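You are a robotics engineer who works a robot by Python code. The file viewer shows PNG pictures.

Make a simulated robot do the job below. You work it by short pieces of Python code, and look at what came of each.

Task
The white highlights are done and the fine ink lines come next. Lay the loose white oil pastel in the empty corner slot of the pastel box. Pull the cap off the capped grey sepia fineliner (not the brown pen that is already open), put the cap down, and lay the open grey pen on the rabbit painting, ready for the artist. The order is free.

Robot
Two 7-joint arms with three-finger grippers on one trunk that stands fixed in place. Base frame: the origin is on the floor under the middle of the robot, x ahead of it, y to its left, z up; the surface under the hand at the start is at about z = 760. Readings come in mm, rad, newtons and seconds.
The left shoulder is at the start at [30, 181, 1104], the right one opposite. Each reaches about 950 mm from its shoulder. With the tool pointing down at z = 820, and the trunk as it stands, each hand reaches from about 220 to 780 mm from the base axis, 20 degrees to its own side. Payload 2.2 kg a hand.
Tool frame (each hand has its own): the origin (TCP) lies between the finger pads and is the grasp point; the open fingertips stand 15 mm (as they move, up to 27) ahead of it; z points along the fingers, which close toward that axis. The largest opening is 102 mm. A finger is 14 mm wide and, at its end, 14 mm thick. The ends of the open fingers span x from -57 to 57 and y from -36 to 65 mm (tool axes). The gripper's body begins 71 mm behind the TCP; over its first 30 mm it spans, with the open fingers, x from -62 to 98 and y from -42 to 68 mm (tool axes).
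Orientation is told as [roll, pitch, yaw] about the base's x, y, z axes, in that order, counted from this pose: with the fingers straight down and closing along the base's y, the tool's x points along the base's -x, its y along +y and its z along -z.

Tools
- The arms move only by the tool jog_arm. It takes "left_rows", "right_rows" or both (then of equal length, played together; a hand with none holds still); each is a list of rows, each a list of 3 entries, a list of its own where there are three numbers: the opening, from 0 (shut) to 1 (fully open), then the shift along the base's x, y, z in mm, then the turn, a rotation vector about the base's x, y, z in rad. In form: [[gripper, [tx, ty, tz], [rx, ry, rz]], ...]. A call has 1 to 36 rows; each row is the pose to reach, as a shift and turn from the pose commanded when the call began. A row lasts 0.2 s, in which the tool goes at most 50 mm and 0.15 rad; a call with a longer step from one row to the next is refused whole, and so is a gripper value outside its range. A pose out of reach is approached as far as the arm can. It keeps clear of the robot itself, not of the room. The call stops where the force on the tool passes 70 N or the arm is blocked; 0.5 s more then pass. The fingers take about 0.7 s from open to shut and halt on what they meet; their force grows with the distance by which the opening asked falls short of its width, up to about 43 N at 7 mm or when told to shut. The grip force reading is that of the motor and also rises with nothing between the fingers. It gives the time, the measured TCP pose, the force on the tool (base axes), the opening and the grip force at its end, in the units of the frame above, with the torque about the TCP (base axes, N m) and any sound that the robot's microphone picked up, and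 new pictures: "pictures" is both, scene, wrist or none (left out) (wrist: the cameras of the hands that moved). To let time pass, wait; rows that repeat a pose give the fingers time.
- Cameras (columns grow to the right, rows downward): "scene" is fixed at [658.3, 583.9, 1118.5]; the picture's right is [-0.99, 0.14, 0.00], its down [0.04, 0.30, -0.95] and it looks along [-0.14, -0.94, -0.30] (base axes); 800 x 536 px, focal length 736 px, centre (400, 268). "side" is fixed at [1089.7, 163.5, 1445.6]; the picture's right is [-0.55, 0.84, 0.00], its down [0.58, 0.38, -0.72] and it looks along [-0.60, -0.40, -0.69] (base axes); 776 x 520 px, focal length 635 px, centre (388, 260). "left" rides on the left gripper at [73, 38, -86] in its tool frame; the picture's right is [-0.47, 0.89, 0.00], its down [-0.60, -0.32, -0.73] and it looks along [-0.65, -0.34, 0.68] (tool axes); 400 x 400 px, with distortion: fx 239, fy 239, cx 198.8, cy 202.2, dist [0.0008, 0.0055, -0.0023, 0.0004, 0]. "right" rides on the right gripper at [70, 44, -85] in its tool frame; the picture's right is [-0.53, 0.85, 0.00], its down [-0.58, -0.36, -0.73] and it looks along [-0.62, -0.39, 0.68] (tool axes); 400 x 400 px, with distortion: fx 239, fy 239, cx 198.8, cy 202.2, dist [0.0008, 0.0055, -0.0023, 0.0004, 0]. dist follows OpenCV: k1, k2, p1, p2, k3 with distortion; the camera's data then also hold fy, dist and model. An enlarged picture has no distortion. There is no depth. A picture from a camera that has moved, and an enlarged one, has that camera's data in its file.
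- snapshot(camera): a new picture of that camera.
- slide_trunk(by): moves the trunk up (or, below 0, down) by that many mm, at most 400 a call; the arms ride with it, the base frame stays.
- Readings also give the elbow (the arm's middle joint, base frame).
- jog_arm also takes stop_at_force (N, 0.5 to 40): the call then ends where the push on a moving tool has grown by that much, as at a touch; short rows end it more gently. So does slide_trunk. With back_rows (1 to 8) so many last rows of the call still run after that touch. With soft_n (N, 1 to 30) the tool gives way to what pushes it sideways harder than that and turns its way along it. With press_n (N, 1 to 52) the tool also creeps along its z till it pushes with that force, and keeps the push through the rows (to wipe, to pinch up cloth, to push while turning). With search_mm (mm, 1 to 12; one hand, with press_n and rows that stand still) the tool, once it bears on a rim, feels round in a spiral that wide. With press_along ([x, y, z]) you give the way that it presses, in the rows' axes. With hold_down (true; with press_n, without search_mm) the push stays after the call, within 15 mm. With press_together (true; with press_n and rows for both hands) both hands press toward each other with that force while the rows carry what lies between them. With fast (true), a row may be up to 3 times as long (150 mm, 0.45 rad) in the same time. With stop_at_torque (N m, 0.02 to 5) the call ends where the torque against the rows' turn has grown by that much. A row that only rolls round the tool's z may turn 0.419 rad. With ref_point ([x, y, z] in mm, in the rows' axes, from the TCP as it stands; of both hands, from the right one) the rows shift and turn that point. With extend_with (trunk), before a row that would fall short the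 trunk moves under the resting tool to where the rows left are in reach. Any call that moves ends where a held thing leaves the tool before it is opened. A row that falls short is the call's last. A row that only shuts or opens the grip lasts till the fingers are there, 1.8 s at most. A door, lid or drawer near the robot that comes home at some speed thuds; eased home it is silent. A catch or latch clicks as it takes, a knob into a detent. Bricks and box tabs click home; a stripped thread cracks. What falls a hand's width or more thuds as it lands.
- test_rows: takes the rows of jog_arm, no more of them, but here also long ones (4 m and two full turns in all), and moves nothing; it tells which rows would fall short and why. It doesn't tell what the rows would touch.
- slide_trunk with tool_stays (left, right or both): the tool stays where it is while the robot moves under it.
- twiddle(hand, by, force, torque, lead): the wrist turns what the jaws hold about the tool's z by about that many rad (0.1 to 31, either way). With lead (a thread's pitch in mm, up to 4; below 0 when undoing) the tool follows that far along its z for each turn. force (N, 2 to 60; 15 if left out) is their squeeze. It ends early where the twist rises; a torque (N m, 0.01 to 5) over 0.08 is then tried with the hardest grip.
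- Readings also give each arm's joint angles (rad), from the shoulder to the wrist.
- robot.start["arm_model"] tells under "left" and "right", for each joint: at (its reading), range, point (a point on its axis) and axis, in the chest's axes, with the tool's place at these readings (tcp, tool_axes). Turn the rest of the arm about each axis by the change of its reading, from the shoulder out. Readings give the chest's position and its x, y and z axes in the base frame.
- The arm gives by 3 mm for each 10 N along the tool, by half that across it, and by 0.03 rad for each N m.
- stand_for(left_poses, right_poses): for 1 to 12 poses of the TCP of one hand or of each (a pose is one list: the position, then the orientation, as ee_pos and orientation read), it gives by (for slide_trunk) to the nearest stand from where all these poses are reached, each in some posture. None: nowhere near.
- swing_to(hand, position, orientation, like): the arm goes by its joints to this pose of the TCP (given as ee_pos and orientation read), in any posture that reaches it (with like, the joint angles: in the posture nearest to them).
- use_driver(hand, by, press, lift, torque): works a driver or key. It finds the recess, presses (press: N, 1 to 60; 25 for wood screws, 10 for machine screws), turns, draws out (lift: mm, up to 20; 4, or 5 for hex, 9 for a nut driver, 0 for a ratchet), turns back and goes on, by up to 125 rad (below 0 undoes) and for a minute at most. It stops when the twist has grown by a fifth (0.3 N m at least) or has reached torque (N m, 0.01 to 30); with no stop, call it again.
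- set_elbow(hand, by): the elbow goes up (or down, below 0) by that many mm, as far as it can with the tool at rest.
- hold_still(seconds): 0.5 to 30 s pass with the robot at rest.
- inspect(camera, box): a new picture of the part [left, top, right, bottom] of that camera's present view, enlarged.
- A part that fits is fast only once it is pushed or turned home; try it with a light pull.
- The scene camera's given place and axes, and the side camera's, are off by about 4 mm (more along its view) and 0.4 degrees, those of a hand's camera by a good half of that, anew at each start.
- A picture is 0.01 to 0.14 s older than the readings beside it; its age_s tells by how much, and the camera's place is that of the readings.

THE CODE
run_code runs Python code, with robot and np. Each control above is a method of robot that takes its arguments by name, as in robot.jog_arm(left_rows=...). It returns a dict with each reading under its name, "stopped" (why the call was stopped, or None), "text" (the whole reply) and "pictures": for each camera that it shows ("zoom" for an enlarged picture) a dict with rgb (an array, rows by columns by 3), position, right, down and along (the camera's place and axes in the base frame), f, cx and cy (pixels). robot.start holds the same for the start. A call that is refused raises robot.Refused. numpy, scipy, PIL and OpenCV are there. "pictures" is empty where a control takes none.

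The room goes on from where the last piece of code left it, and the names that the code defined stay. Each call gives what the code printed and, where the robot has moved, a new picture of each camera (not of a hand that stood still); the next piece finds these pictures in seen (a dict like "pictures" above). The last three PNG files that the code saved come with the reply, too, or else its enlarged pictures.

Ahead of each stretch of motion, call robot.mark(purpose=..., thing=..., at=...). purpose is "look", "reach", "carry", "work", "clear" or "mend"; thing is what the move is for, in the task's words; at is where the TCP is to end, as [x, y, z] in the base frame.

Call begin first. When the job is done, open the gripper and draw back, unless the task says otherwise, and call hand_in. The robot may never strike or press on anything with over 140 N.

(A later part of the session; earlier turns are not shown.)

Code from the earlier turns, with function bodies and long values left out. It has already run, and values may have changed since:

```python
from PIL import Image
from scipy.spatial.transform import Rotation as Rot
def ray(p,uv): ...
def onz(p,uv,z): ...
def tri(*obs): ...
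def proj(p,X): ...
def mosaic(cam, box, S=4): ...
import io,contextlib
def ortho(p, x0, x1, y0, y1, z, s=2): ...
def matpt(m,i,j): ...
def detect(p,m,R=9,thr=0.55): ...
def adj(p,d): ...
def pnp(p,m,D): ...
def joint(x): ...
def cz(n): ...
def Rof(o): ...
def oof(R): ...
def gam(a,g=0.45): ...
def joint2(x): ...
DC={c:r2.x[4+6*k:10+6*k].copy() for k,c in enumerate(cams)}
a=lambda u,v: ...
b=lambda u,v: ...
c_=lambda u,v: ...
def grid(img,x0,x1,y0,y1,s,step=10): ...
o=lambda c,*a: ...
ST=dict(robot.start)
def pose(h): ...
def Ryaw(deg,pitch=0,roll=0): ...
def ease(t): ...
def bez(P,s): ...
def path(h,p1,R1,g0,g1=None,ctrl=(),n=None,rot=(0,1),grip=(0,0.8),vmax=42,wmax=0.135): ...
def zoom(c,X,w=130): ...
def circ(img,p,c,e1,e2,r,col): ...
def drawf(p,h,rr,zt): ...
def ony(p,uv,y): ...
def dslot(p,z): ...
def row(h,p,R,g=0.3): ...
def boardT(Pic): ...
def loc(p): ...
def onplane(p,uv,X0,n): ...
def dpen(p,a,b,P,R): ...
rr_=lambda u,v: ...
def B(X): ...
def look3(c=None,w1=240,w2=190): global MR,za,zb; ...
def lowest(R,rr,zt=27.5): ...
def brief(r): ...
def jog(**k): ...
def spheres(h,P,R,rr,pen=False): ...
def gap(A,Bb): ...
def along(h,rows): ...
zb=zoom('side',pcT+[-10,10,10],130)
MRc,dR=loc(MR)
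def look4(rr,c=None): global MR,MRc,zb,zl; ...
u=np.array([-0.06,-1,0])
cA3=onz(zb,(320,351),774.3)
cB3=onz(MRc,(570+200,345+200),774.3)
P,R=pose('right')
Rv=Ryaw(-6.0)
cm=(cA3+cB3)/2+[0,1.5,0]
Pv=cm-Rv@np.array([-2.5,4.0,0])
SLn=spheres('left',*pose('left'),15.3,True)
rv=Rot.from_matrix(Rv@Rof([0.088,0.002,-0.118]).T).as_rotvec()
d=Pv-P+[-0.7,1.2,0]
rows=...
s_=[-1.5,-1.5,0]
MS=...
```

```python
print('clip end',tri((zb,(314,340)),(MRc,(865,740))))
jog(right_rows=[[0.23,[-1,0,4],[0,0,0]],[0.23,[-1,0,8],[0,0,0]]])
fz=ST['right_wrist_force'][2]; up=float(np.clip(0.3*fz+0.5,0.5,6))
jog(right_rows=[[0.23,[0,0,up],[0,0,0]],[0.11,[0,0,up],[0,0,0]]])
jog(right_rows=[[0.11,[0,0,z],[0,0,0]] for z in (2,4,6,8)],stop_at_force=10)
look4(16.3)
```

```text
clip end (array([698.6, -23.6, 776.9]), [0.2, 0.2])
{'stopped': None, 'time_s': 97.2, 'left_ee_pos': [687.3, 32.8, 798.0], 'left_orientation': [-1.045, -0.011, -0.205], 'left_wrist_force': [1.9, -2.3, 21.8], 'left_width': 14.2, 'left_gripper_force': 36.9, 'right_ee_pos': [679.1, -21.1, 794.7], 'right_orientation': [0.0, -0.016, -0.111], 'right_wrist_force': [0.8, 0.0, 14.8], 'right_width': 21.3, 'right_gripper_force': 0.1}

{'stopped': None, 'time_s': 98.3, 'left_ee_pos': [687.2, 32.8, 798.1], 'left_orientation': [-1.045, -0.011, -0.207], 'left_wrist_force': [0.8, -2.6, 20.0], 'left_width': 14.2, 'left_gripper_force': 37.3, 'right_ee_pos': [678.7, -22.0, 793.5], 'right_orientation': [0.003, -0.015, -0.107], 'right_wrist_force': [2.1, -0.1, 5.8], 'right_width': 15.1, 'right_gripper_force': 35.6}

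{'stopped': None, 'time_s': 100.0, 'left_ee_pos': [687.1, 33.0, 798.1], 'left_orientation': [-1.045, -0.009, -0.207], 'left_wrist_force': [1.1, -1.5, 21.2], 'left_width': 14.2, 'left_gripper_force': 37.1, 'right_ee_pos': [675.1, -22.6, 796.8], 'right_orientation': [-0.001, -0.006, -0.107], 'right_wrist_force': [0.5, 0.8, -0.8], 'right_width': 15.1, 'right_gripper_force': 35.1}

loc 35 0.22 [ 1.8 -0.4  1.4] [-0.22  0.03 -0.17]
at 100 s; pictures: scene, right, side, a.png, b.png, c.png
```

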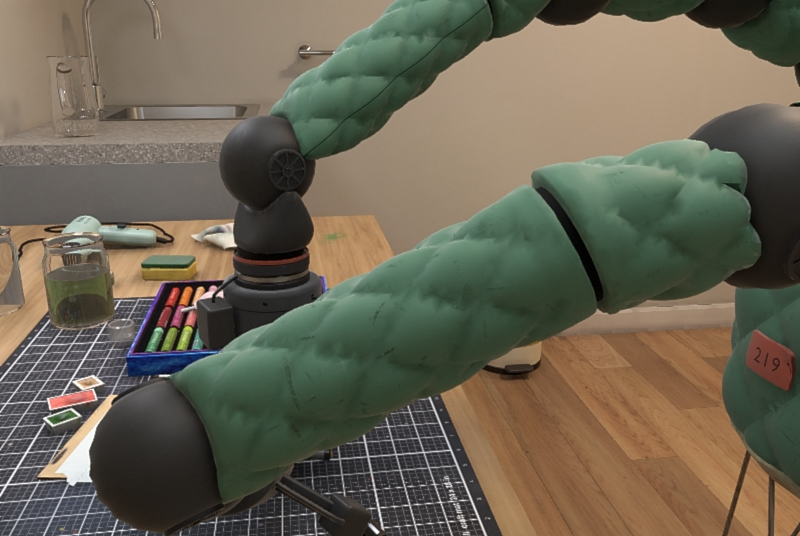

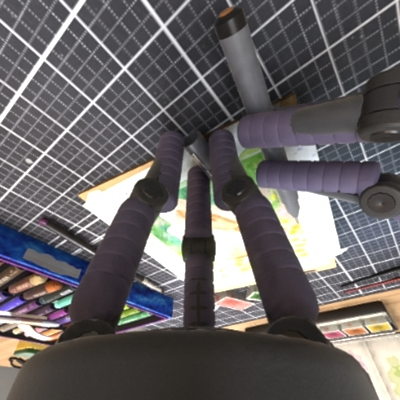

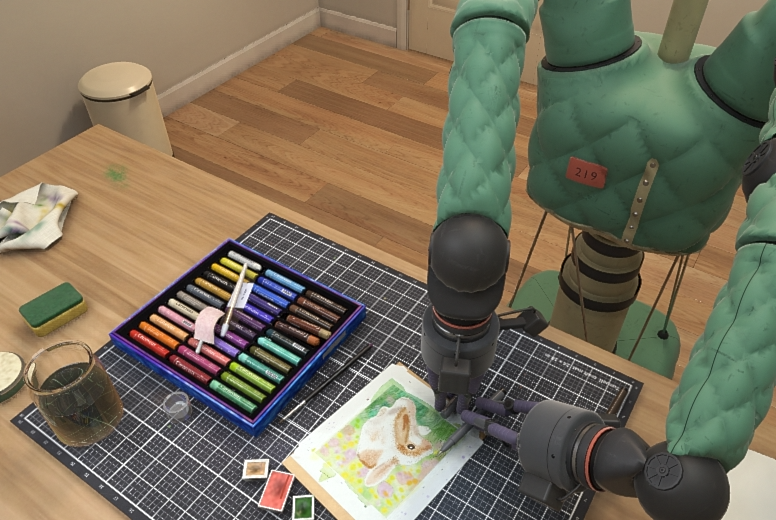

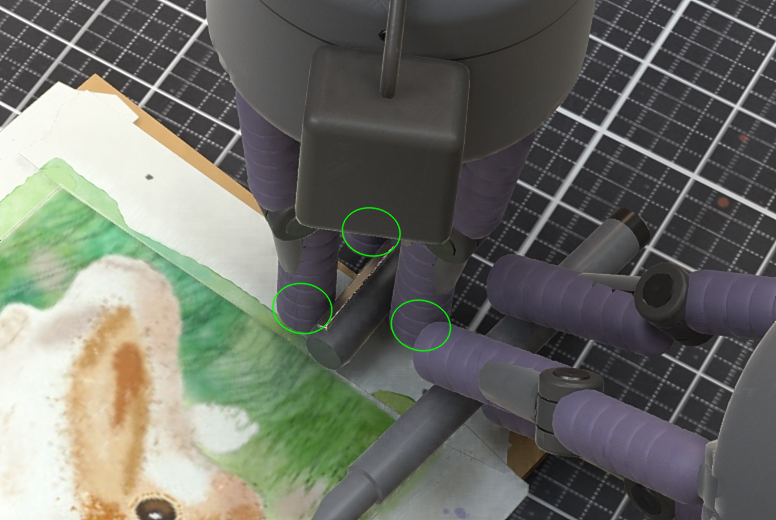

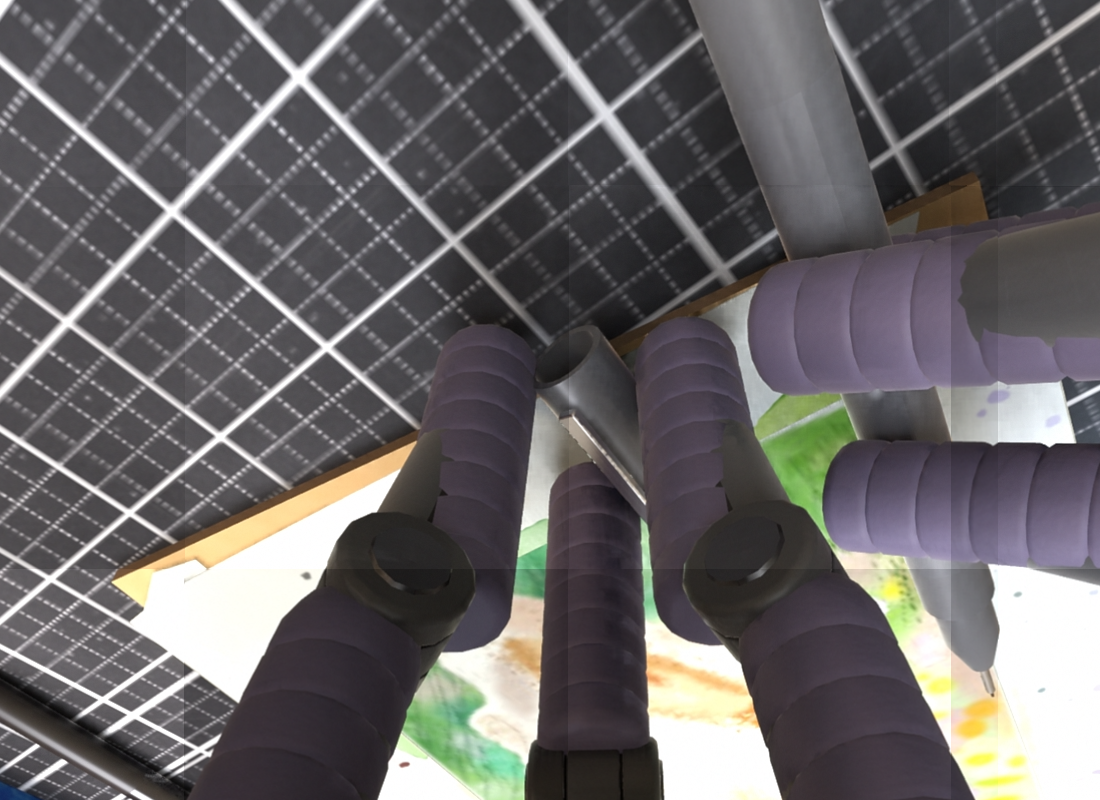

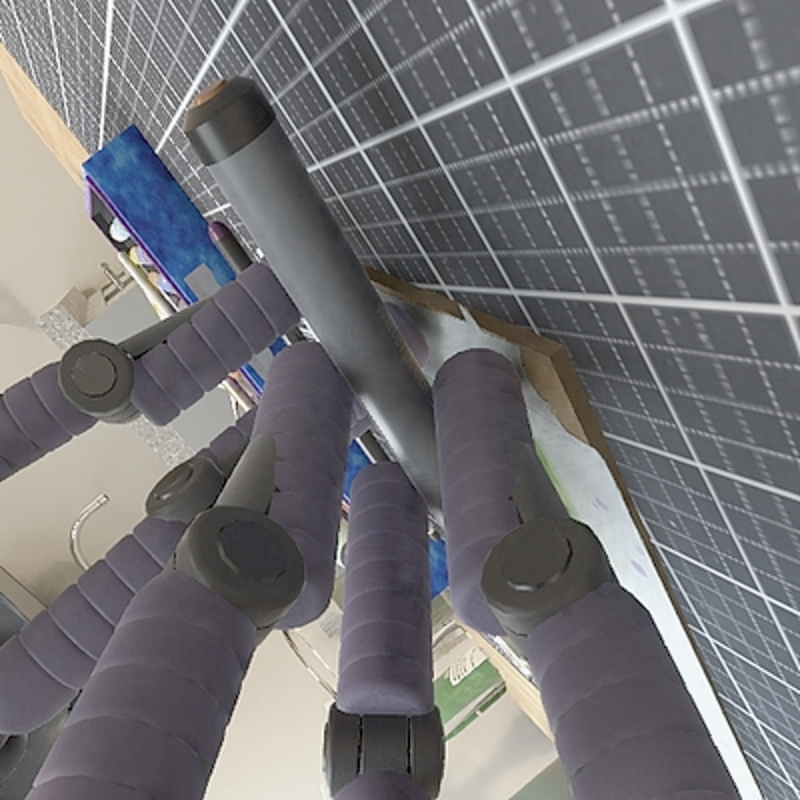

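```python
P,R=pose('right')
robot.mark(purpose='mend',thing='take the cap off the tape strip',at=(P+[-9,1,4]).round(1).tolist())
jog(right_rows=[[0.11,s,[0,0,0]] for s in ([-2,0.2,1.5],[-4.5,0.5,3],[-7,0.8,4],[-9,1,4])],stop_at_force=10)
look4(16.3)
with contextlib.redirect_stdout(io.StringIO()):
    MS=adj(mosaic('side',[270,330,520,520],4),DC['side'])
MB=boardT(MS)
```

```text
{'stopped': None, 'time_s': 101.5, 'left_ee_pos': [686.6, 33.9, 797.9], 'left_orientation': [-1.045, -0.009, -0.207], 'left_wrist_force': [0.5, -1.3, 20.1], 'left_width': 14.2, 'left_gripper_force': 36.7, 'right_ee_pos': [667.0, -21.3, 798.8], 'right_orientation': [-0.001, -0.006, -0.105], 'right_wrist_force': [-0.2, 0.1, 0.3], 'right_width': 15.1, 'right_gripper_force': 34.9}

loc 41 0.18 [1.9 0.1 1.3] [-0.05  0.22 -0.2 ]
board: inliers 677 turn 0.2 shift [22.1 -5.2]
at 101 s; pictures: scene, right, side, a.png, b.png, c.png
```

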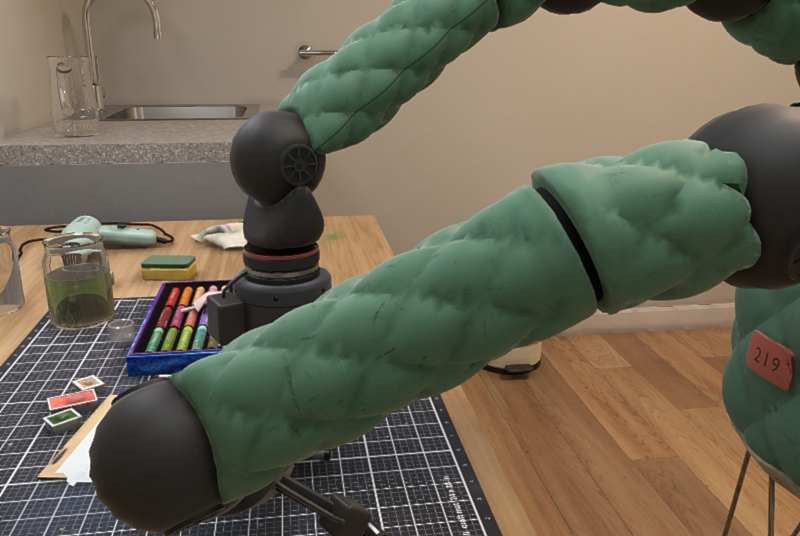

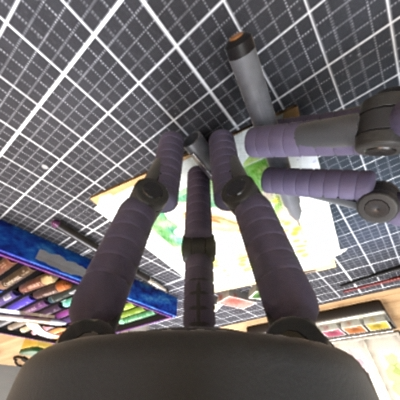

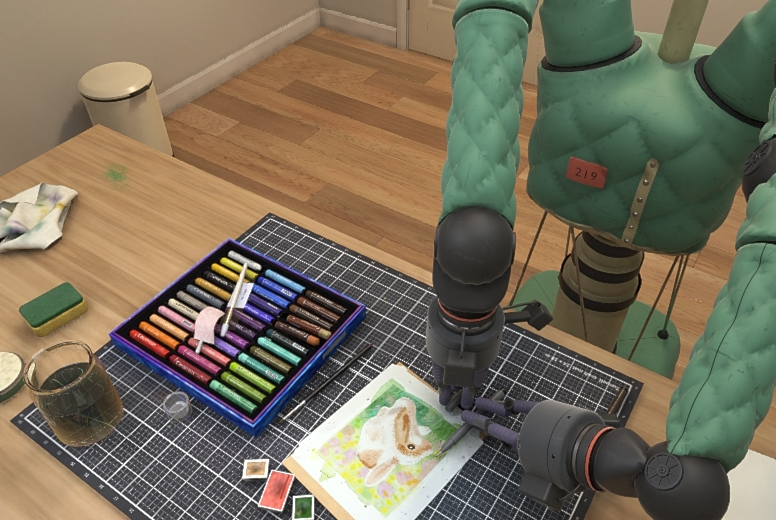

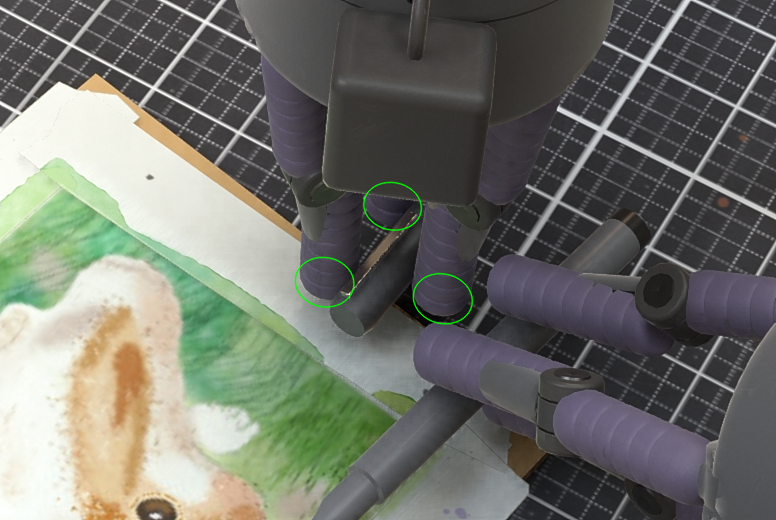

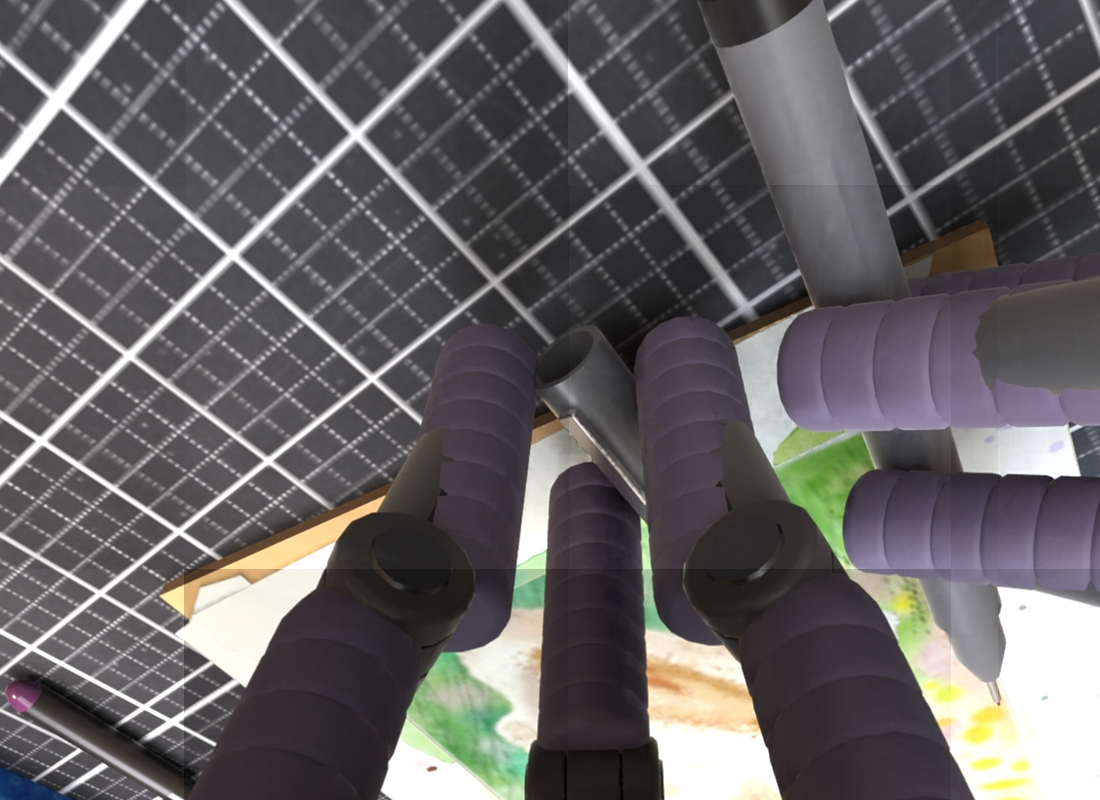

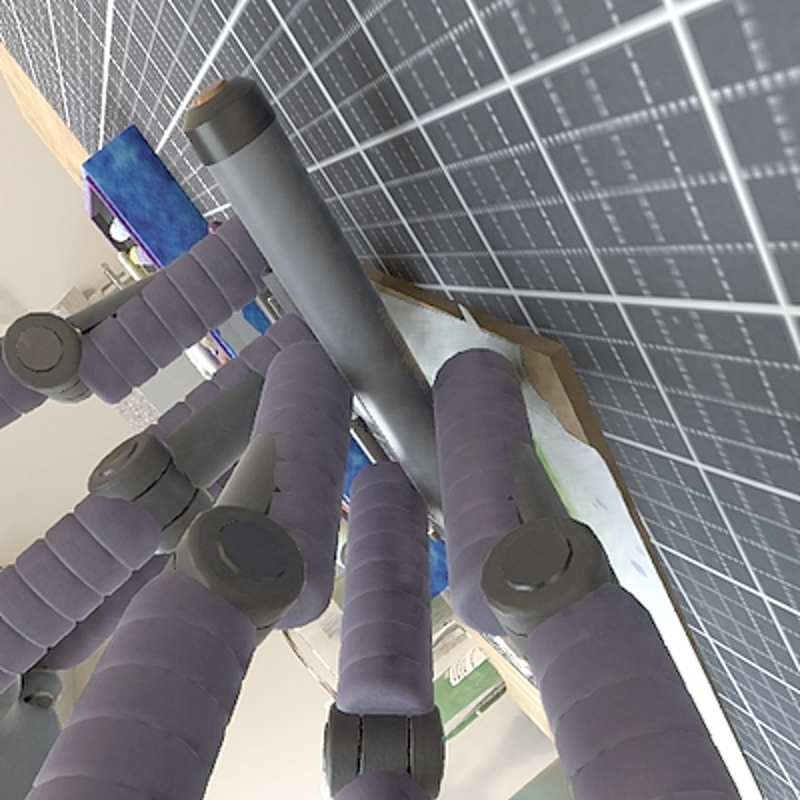

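```python
P,R=pose('right'); tg=np.array([585,-100,793.])
rows=path('right',tg,Ryaw(-6),0.11,ctrl=[P+[-15,-12,28],tg+[5,5,28]],n=9)
SLn=spheres('left',*pose('left'),15.3,True); print([gap(spheres('right',q[0],q[1],16.3),SLn) for q in along('right',rows)])
robot.mark(purpose='carry',thing='cap of the grey fineliner, put down on the mat',at=[585,-100,789.5])
jog(right_rows=rows)
if not ST['stopped']:
    dz=789.0-pose('right')[0][2]
    jog(right_rows=[[0.11,[0,0,dz*k],[0,0,0]] for k in (0.45,0.8,1)],stop_at_force=3)
look4(16.3,np.array([590,-95,775]))
```

```text
[6.8, 13.2, 27.5, 49.3, 73.0, 89.9, 99.4, 102.0, 102.2]
{'stopped': None, 'time_s': 103.9, 'left_ee_pos': [686.5, 34.0, 797.9], 'left_orientation': [-1.043, -0.009, -0.207], 'left_wrist_force': [0.4, -1.2, 20.4], 'left_width': 14.2, 'left_gripper_force': 36.7, 'right_ee_pos': [585.1, -101.0, 794.0], 'right_orientation': [0.002, 0.004, -0.107], 'right_wrist_force': [-0.2, -0.2, -0.2], 'right_width': 15.1, 'right_gripper_force': 35.6}

{'stopped': None, 'time_s': 104.9, 'left_ee_pos': [686.5, 34.0, 797.9], 'left_orientation': [-1.043, -0.009, -0.207], 'left_wrist_force': [0.4, 0.6, 20.7], 'left_width': 14.2, 'left_gripper_force': 36.9, 'right_ee_pos': [585.7, -99.5, 789.8], 'right_orientation': [0.002, 0.004, -0.107], 'right_wrist_force': [-0.2, -0.7, 0.3], 'right_width': 15.1, 'right_gripper_force': 34.8}

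loc 42 0.25 [ 2.1 -0.5  1.1] [-0.25  0.2  -0.1 ]
at 105 s; pictures: scene, right, side, a.png, b.png, c.png
```

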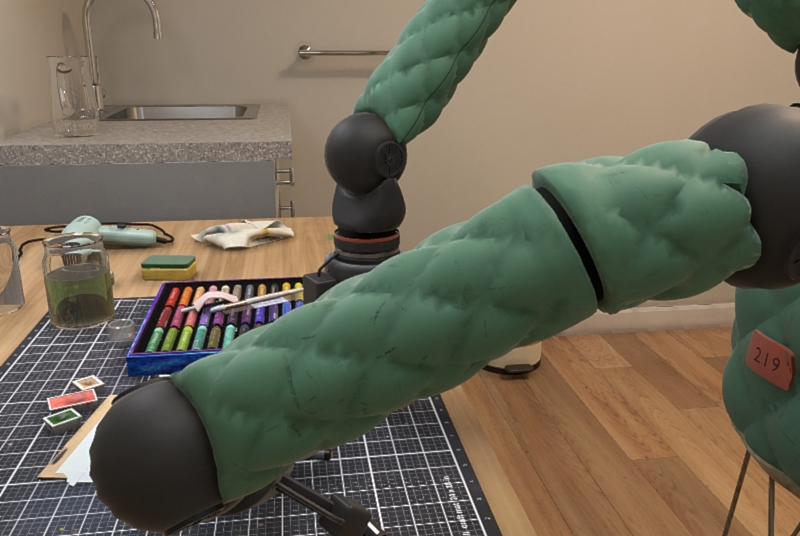

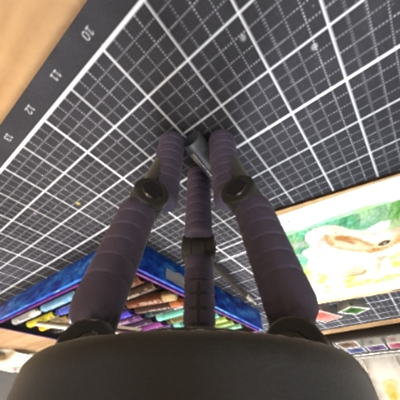

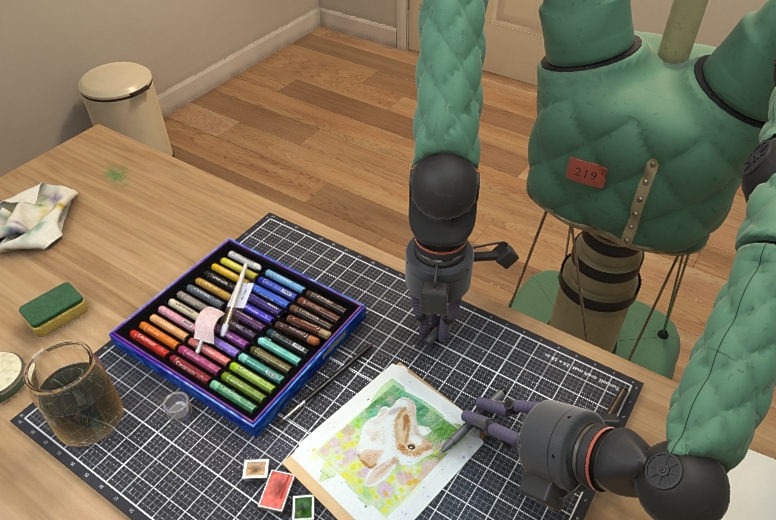

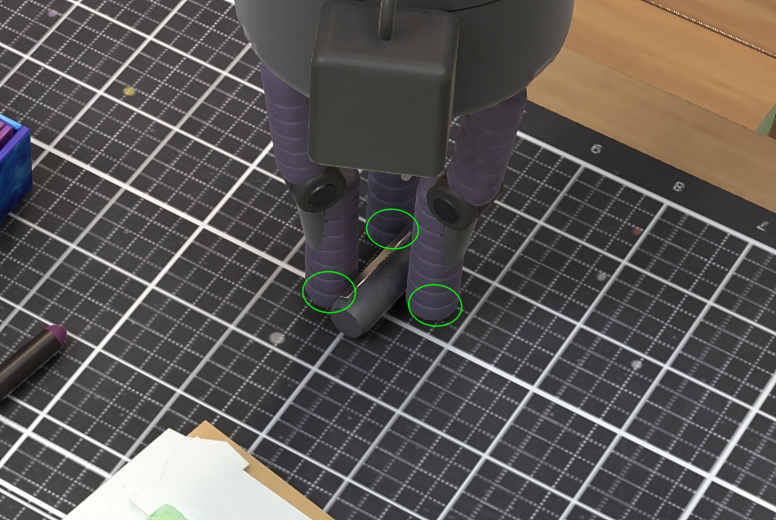

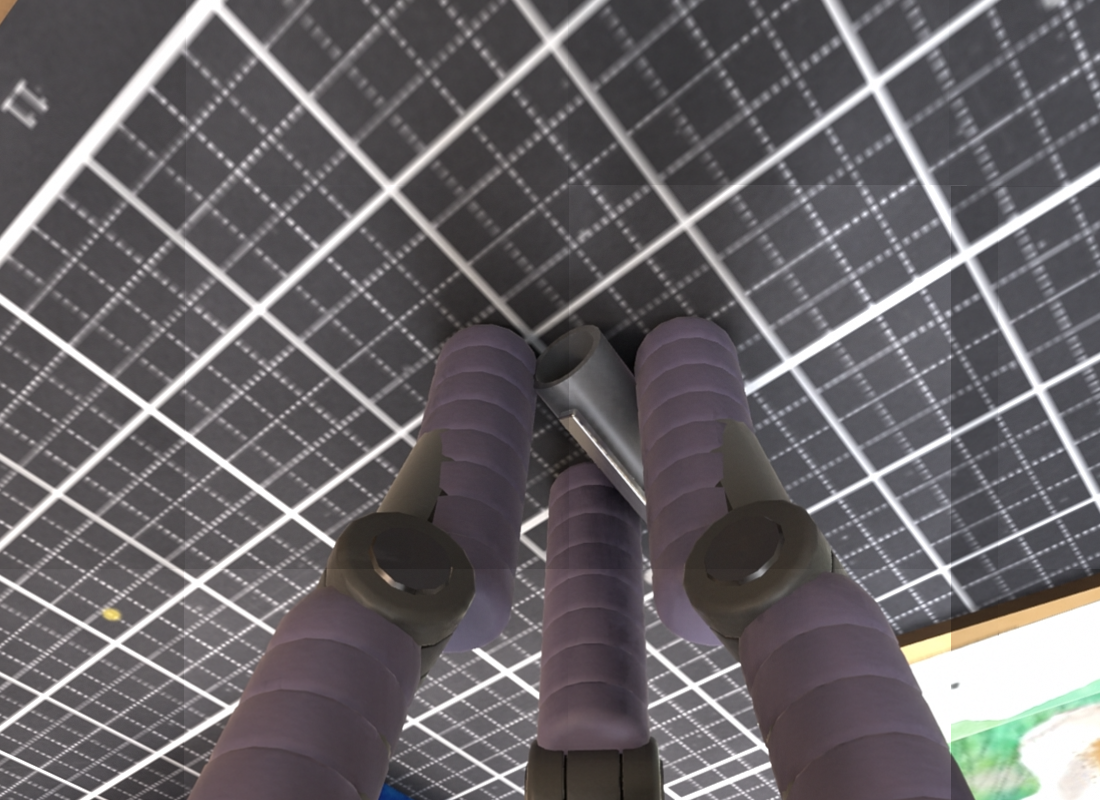

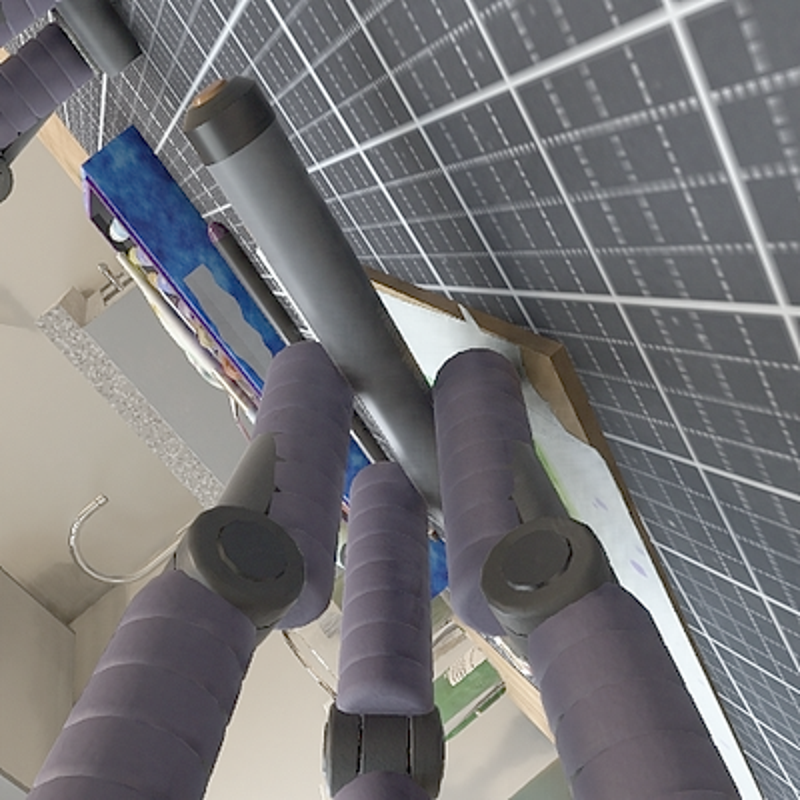

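```python
home=np.array([490,-320,1000.])
robot.mark(purpose='clear',thing='cap of the grey fineliner',at=home.tolist())
P,R=pose('right')
rows=[[0.2,[0,0,-0.5],[0,0,0]],[0.32,[0,0,-0.5],[0,0,0]]]+path('right',home,Ryaw(0),0.32,1.0,ctrl=[P+[0,0,150]],grip=(0.25,0.85))
jog(right_rows=rows)
P,R=pose('left')
robot.mark(purpose='carry',thing='open grey pen to the rabbit painting',at=[720,-30,795])
jog(left_rows=[[0.07,s,[0,0,0]] for s in ([-0.5,0,3],[-1,0,7],[-1.5,0,12],[-2,0,19],[-2,0,26],[-2,0,30])])
zb=zoom('side',np.array([690,-40,770]),230); Image.fromarray(zb['rgb']).save('a.png')
with contextlib.redirect_stdout(io.StringIO()):
    MS=adj(mosaic('side',[270,330,520,520],4),DC['side'])
MB=boardT(MS)
print([(MB@[*c,1]).round() for c in ([662.4,-92.2],[679.4,17.7],[815.8,-6.3],[796.2,-119.1])])
for p,yaw,roll in (([725,-35],-85,0),([725,-35],-85,4),([732,-35],-85,4),([735,-38],-85,6),([742,-40],-85,8)):
    R_=Ryaw(yaw,0,roll)
    print(p,yaw,roll,R_[:,2].round(2),robot.test_rows(left_rows=[row('left',p+[812],R_,0.07),row('left',p+[793],R_,0.07)])['text'][:200])
```

```text
{'stopped': None, 'time_s': 109.4, 'left_ee_pos': [686.3, 34.0, 798.0], 'left_orientation': [-1.042, -0.009, -0.207], 'left_wrist_force': [0.5, 0.5, 21.2], 'left_width': 14.2, 'left_gripper_force': 36.8, 'right_ee_pos': [490.1, -320.8, 998.1], 'right_orientation': [-0.003, -0.002, -0.001], 'right_wrist_force': [-0.1, 0.0, -0.2], 'right_width': 99.3, 'right_gripper_force': 0.1}

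{'stopped': None, 'time_s': 111.6, 'left_ee_pos': [682.3, 31.6, 816.8], 'left_orientation': [-1.034, 0.004, -0.21], 'left_wrist_force': [-0.1, 0.0, -0.9], 'left_width': 14.2, 'left_gripper_force': 36.7, 'right_ee_pos': [489.1, -319.7, 998.4], 'right_orientation': [-0.003, -0.001, -0.001], 'right_wrist_force': [0.1, 0.2, 0.8], 'right_width': 99.3, 'right_gripper_force': 0.0}

board: inliers 785 turn 0.3 shift [21.8 -4.9]
[array([684., -98.]), array([701.,  12.]), array([837., -11.]), array([ 818., -124.])]
[725, -35] -85 0 [ 0.  0. -1.] left hand would fall short: row 1, 2 (row 1: the arm is stretched; short by 68.0 mm and 1.361 rad; the last pose is in reach with the trunk moved by -50.0 mm; with extend_with the robot looks for a pl
[725, -35] -85 4 [ 0.07  0.01 -1.  ] left hand would fall short: row 1 (row 1: the arm is stretched; short by 66.0 mm and 1.326 rad; another posture of the arm reaches the last pose; with extend_with the robot looks for a place from whic
[732, -35] -85 4 [ 0.07  0.01 -1.  ] left hand would fall short: row 1, 2 (row 1: the arm is stretched; short by 70.0 mm and 1.344 rad; another posture of the arm reaches the last pose; with extend_with the robot looks for a place from w
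[735, -38] -85 6 [ 0.1   0.01 -0.99] left hand would fall short: row 1 (row 1: the arm is stretched; short by 74.0 mm and 1.379 rad; another posture of the arm reaches the last pose; with extend_with the robot looks for a place from whic
[742, -40] -85 8 [ 0.14  0.01 -0.99] left hand would fall short: row 1 (row 1: the arm is stretched; short by 78.0 mm and 1.379 rad; another posture of the arm reaches the last pose; with extend_with the robot looks for a place from whic
at 112 s; pictures: scene, right, left, side, a.png
```

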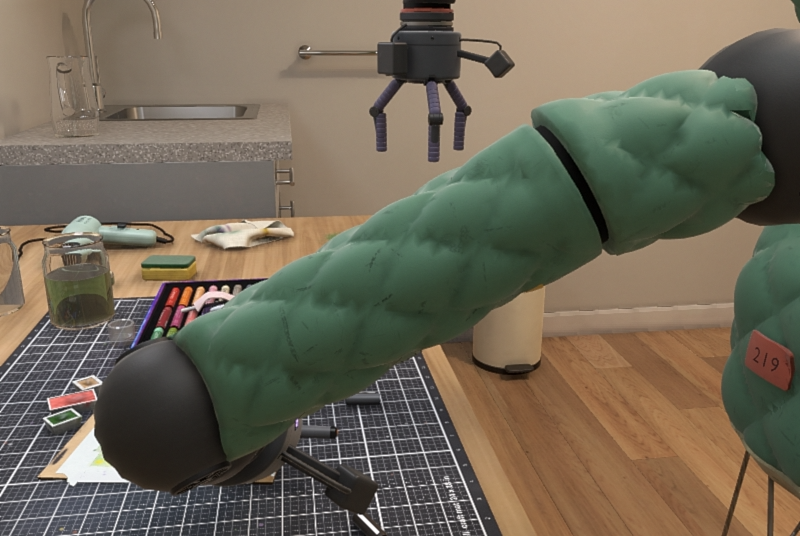

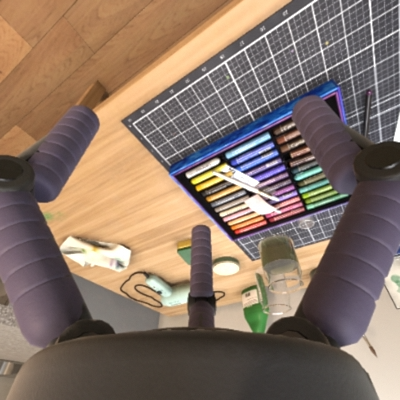

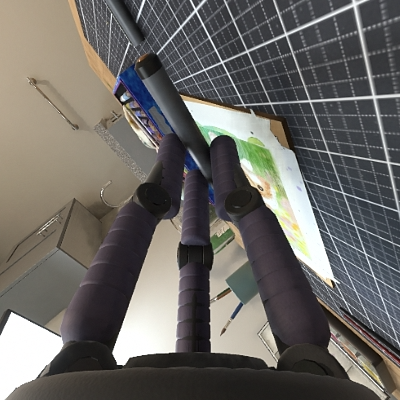

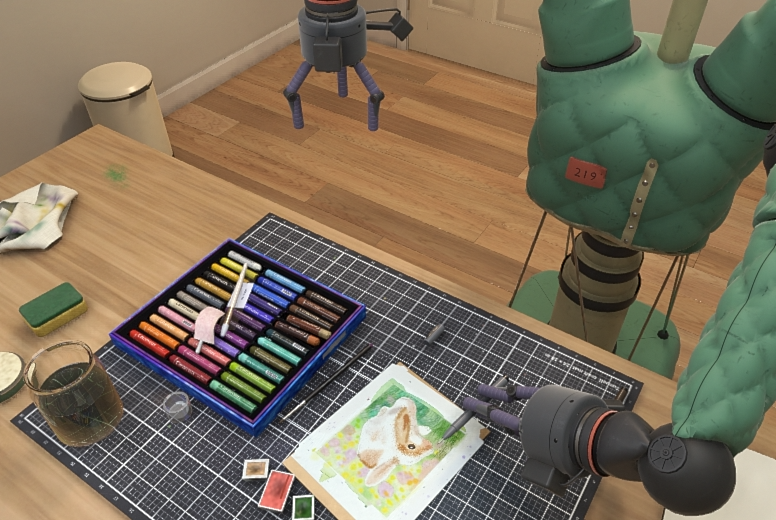

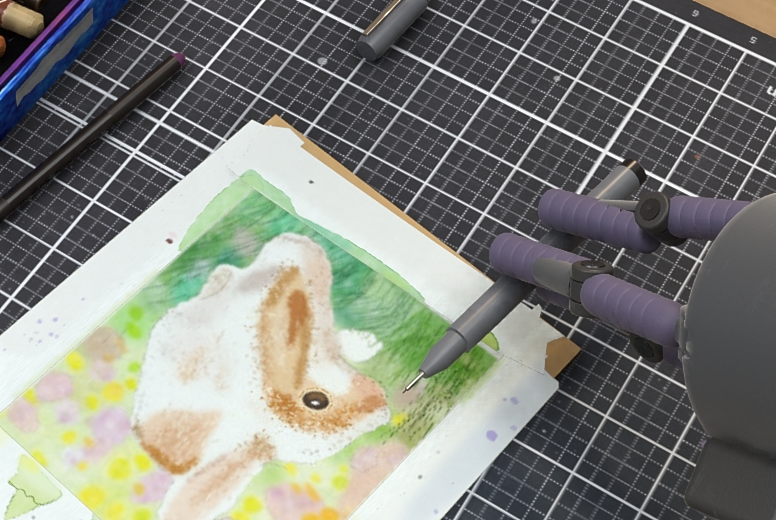

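```python
print(ST['left_joint angles'],ST['left_elbow'])
def epath(h,p1,e1,g,ctrl,n,wins):
    p0,Ra=pose(h); e0=np.array(ST[h+'_orientation']); rows=[]
    for k in range(1,n+1):
        t=k/n; e=[]
        for i in range(3):
            u=np.clip((t-wins[i][0])/(wins[i][1]-wins[i][0]),0,1); u=0.5*u+0.5*ease(u); e.append(e0[i]+(e1[i]-e0[i])*u)
        rows.append([g,(bez([p0,*ctrl,p1],ease(t))-p0).round(2).tolist(),Rot.from_matrix(Rof(e)@Ra.T).as_rotvec().round(5).tolist()])
    return rows
P,R=pose('left')
for p,yaw,roll in (([725,-38],-75,4),([732,-40],-75,5),([738,-42],-75,7)):
    for wins in ([(0,0.65),(0,1),(0.3,1)],[(0,0.85),(0,1),(0.1,1)]):
        rows=epath('left',np.array(p+[805.]),np.radians([roll,1,yaw]),0.07,[P+[-5,-10,35],np.array(p+[845.])-[20,0,0]],16,wins)
        last=[rows[-1][0],(np.array(rows[-1][1])-[0,0,13]).tolist(),rows[-1][2]]
        print(p,yaw,roll,wins,robot.test_rows(left_rows=rows+[last])['text'][:260])
```

```text
[0.14, 1.487, -0.003, 0.595, 0.63, 1.424, -0.524] [401.0, 228.4, 1080.7]
[725, -38] -75 4 [(0, 0.65), (0, 1), (0.3, 1)] every row is in reach
[725, -38] -75 4 [(0, 0.85), (0, 1), (0.1, 1)] left hand would fall short: row 9 (row 9: the arm is stretched; short by 7.0 mm and 0.07 rad; another posture of the arm reaches the last pose; with extend_with the robot looks for a place from which the rows are in reach)
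[732, -40] -75 5 [(0, 0.65), (0, 1), (0.3, 1)] every row is in reach
[732, -40] -75 5 [(0, 0.85), (0, 1), (0.1, 1)] left hand would fall short: row 8, 9, 10, 11 (row 8: the arm is stretched; short by 7.0 mm and 0.07 rad; another posture of the arm reaches the last pose; with extend_with the robot looks for a place from which the rows are in reach)
[738, -42] -75 7 [(0, 0.65), (0, 1), (0.3, 1)] every row is in reach
[738, -42] -75 7 [(0, 0.85), (0, 1), (0.1, 1)] left hand would fall short: row 8, 9, 10, 11 (row 8: the arm is stretched; short by 9.0 mm and 0.087 rad; another posture of the arm reaches the last pose; with extend_with the robot looks for a place from which the rows are in reach)
at 112 s; pictures: scene, side
```

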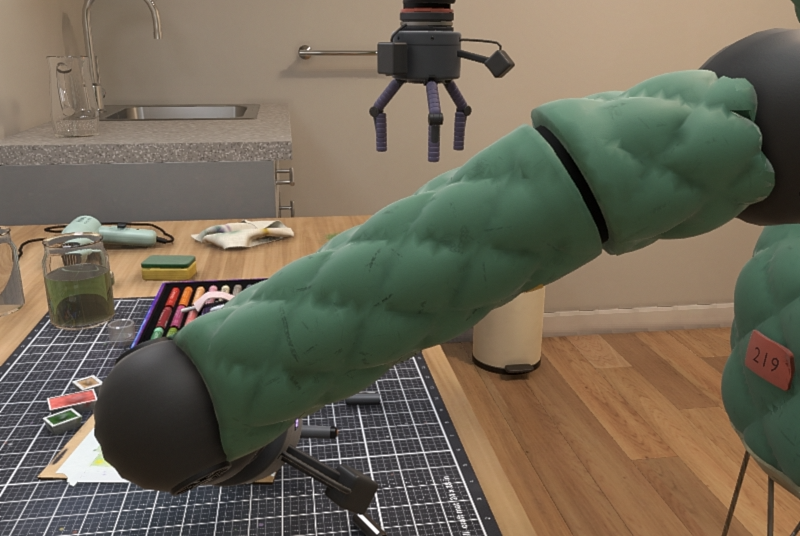

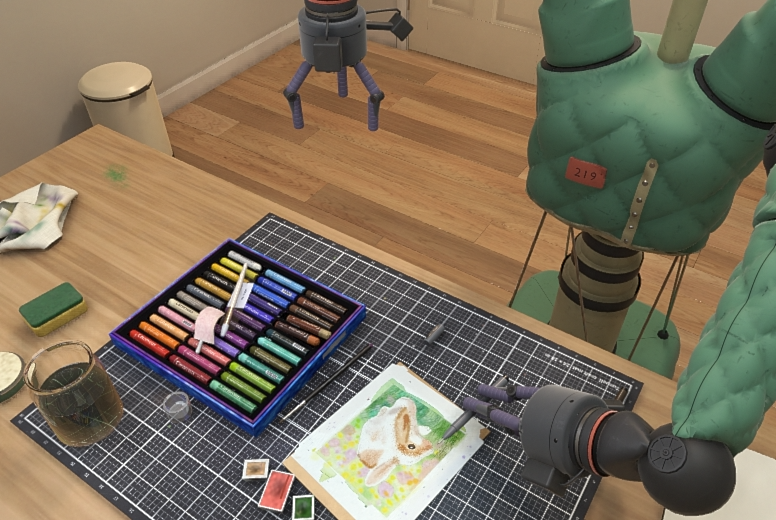

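```python
p=[731,-46]
rows=epath('left',np.array(p+[803.]),np.radians([6,1.1,-72]),0.07,[P+[-8,-10,35],np.array(p+[842.])-[22,0,0]],16,[(0,0.65),(0,1),(0.3,1)])
W=np.array([[0,0,0]]+[q[2] for q in rows]); print(np.linalg.norm(np.diff(W,axis=0),axis=1).max())
if np.linalg.norm(np.diff(W,axis=0),axis=1).max()>0.145:
    rows=epath('left',np.array(p+[803.]),np.radians([6,1.1,-72]),0.07,[P+[-8,-10,35],np.array(p+[842.])-[22,0,0]],19,[(0,0.65),(0,1),(0.3,1)])
print([round((s[0][:,2]-s[1]).min()) for s in [spheres('left',q[0],q[1],15.3,True) for q in along('left',rows)]])
last=[rows[-1][0],(np.array(rows[-1][1])-[0,0,12]).tolist(),rows[-1][2]]
t=robot.test_rows(left_rows=rows+[last])['text']; print(t)
if t.startswith('every'):
    robot.mark(purpose='carry',thing='open grey pen to the rabbit painting',at=p+[793])
    jog(left_rows=rows)
    print(ST['left_joint angles'])
    za=zoom('scene',np.array([740,-50,780]),170); zb=zoom('side',np.array([740,-52,780]),190)
    Image.fromarray(za['rgb']).save('a.png');Image.fromarray(zb['rgb']).save('b.png')
```

```text
0.15717795106184584
[785, 786, 789, 793, 797, 801, 804, 807, 808, 809, 807, 802, 797, 792, 787, 782, 778, 775, 775]
every row is in reach
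{'stopped': None, 'time_s': 116.1, 'left_ee_pos': [731.3, -46.4, 802.6], 'left_orientation': [0.109, 0.023, -1.254], 'left_wrist_force': [0.9, -0.5, 0.1], 'left_width': 14.2, 'left_gripper_force': 37.1, 'right_ee_pos': [489.4, -320.0, 998.4], 'right_orientation': [-0.003, -0.001, -0.001], 'right_wrist_force': [-0.2, 0.6, 0.6], 'right_width': 99.3, 'right_gripper_force': 0.1}

[-0.288, 1.607, -0.073, 0.469, -0.447, 1.192, -0.806]
at 116 s; pictures: scene, left, side, a.png, b.png
```

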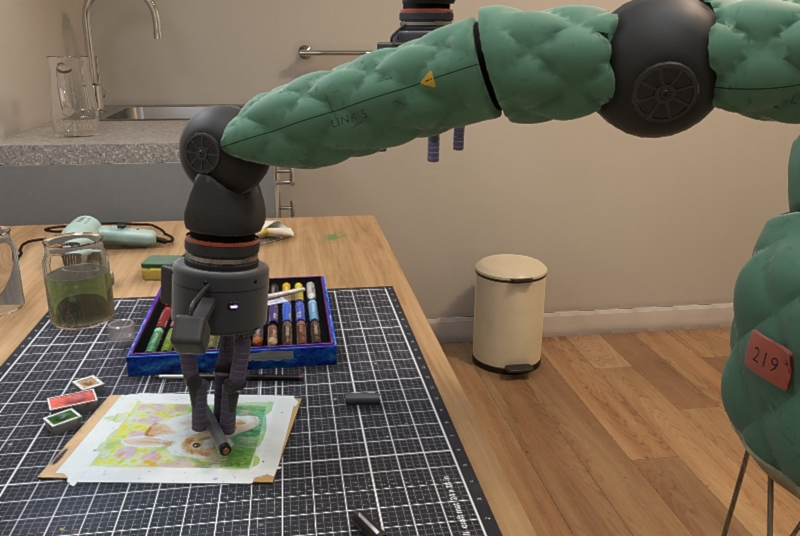

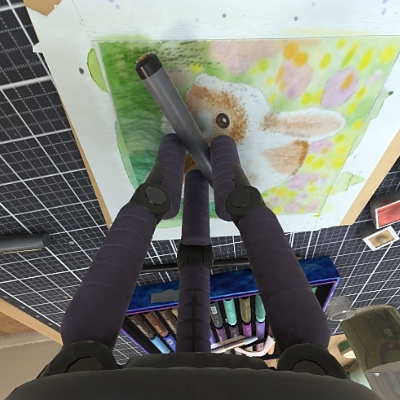

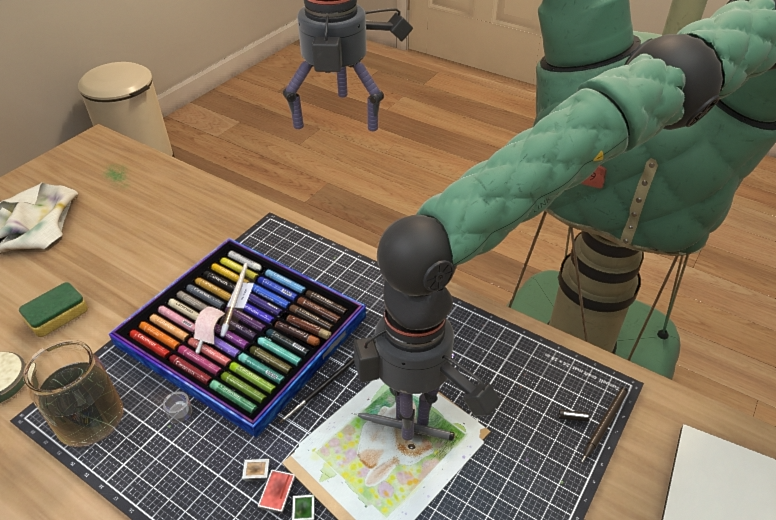

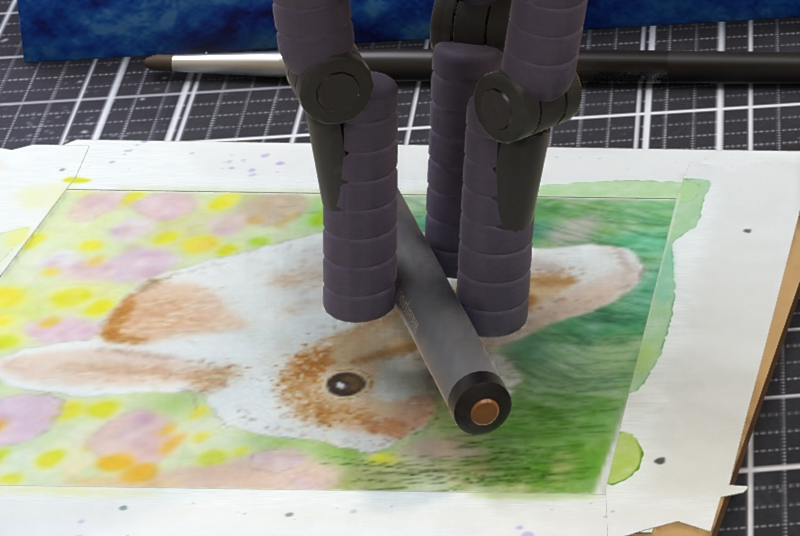

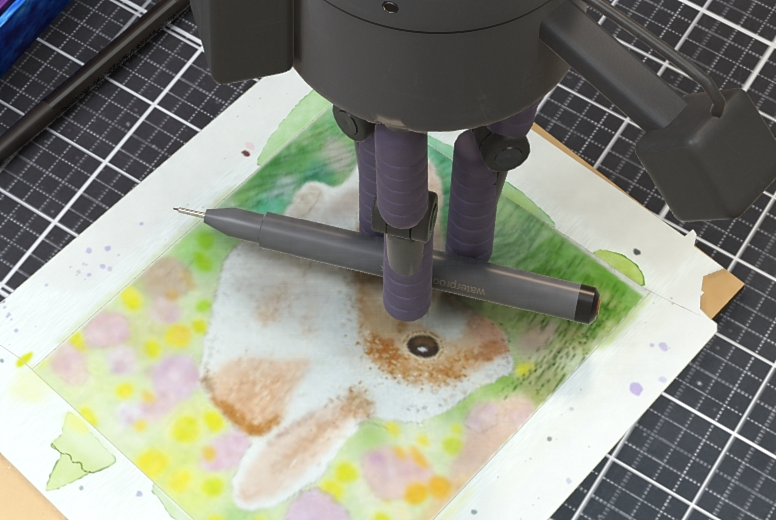

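```python
Xb,e=tri((za,(484,412)),(zb,(599,306))); Xf,e2=tri((za,(493,321)),(zb,(469,250))); print(Xb,e,Xf,e2)
dz=-(Xb[2]-5.3-765.5); print(dz); dz=float(np.clip(dz,-11,-6))
jog(left_rows=[[0.07,[0,0,dz*k],[0,0,0]] for k in (0.35,0.65,0.85,1.0)],stop_at_force=3)
if ST['left_ee_pos'][2]<795.5:
    robot.mark(purpose='clear',thing='open grey pen on the rabbit painting',at=[520,120,1000])
    jog(left_rows=[[0.16,[0,0,0],[0,0,0]],[0.21,[0,0,0],[0,0,0]]])
za=zoom('scene',np.array([740,-50,780]),170); zb=zoom('side',np.array([740,-52,780]),190)
Image.fromarray(za['rgb']).save('a.png');Image.fromarray(zb['rgb']).save('b.png')
```

```text
[720.1   6.1 780.7] [0.2, 0.2] [721.8 -36.  775.5] [0.1, 0.1]
-9.900000000000091
{'stopped': None, 'time_s': 117.1, 'left_ee_pos': [731.7, -46.6, 793.2], 'left_orientation': [0.109, 0.021, -1.254], 'left_wrist_force': [-0.1, 0.3, 1.5], 'left_width': 14.2, 'left_gripper_force': 37.6, 'right_ee_pos': [489.4, -320.0, 998.4], 'right_orientation': [-0.003, -0.001, -0.001], 'right_wrist_force': [-0.1, 0.0, 0.0], 'right_width': 99.3, 'right_gripper_force': 0.2}

{'stopped': None, 'time_s': 118.1, 'left_ee_pos': [732.1, -46.9, 793.4], 'left_orientation': [0.106, 0.017, -1.252], 'left_wrist_force': [0.3, -0.2, 4.2], 'left_mean force': [-0.27, -0.21, 3.59], 'left_width': 19.1, 'left_gripper_force': 0.1, 'right_ee_pos': [489.4, -320.0, 998.4], 'right_orientation': [-0.003, -0.001, -0.001], 'right_wrist_force': [-0.2, -0.1, -0.7], 'right_mean force': [-0.19, 0.25, 0.08], 'right_width': 99.3, 'right_gripper_force': 0.1}
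at 118 s; pictures: scene, left, side, a.png, b.png
```

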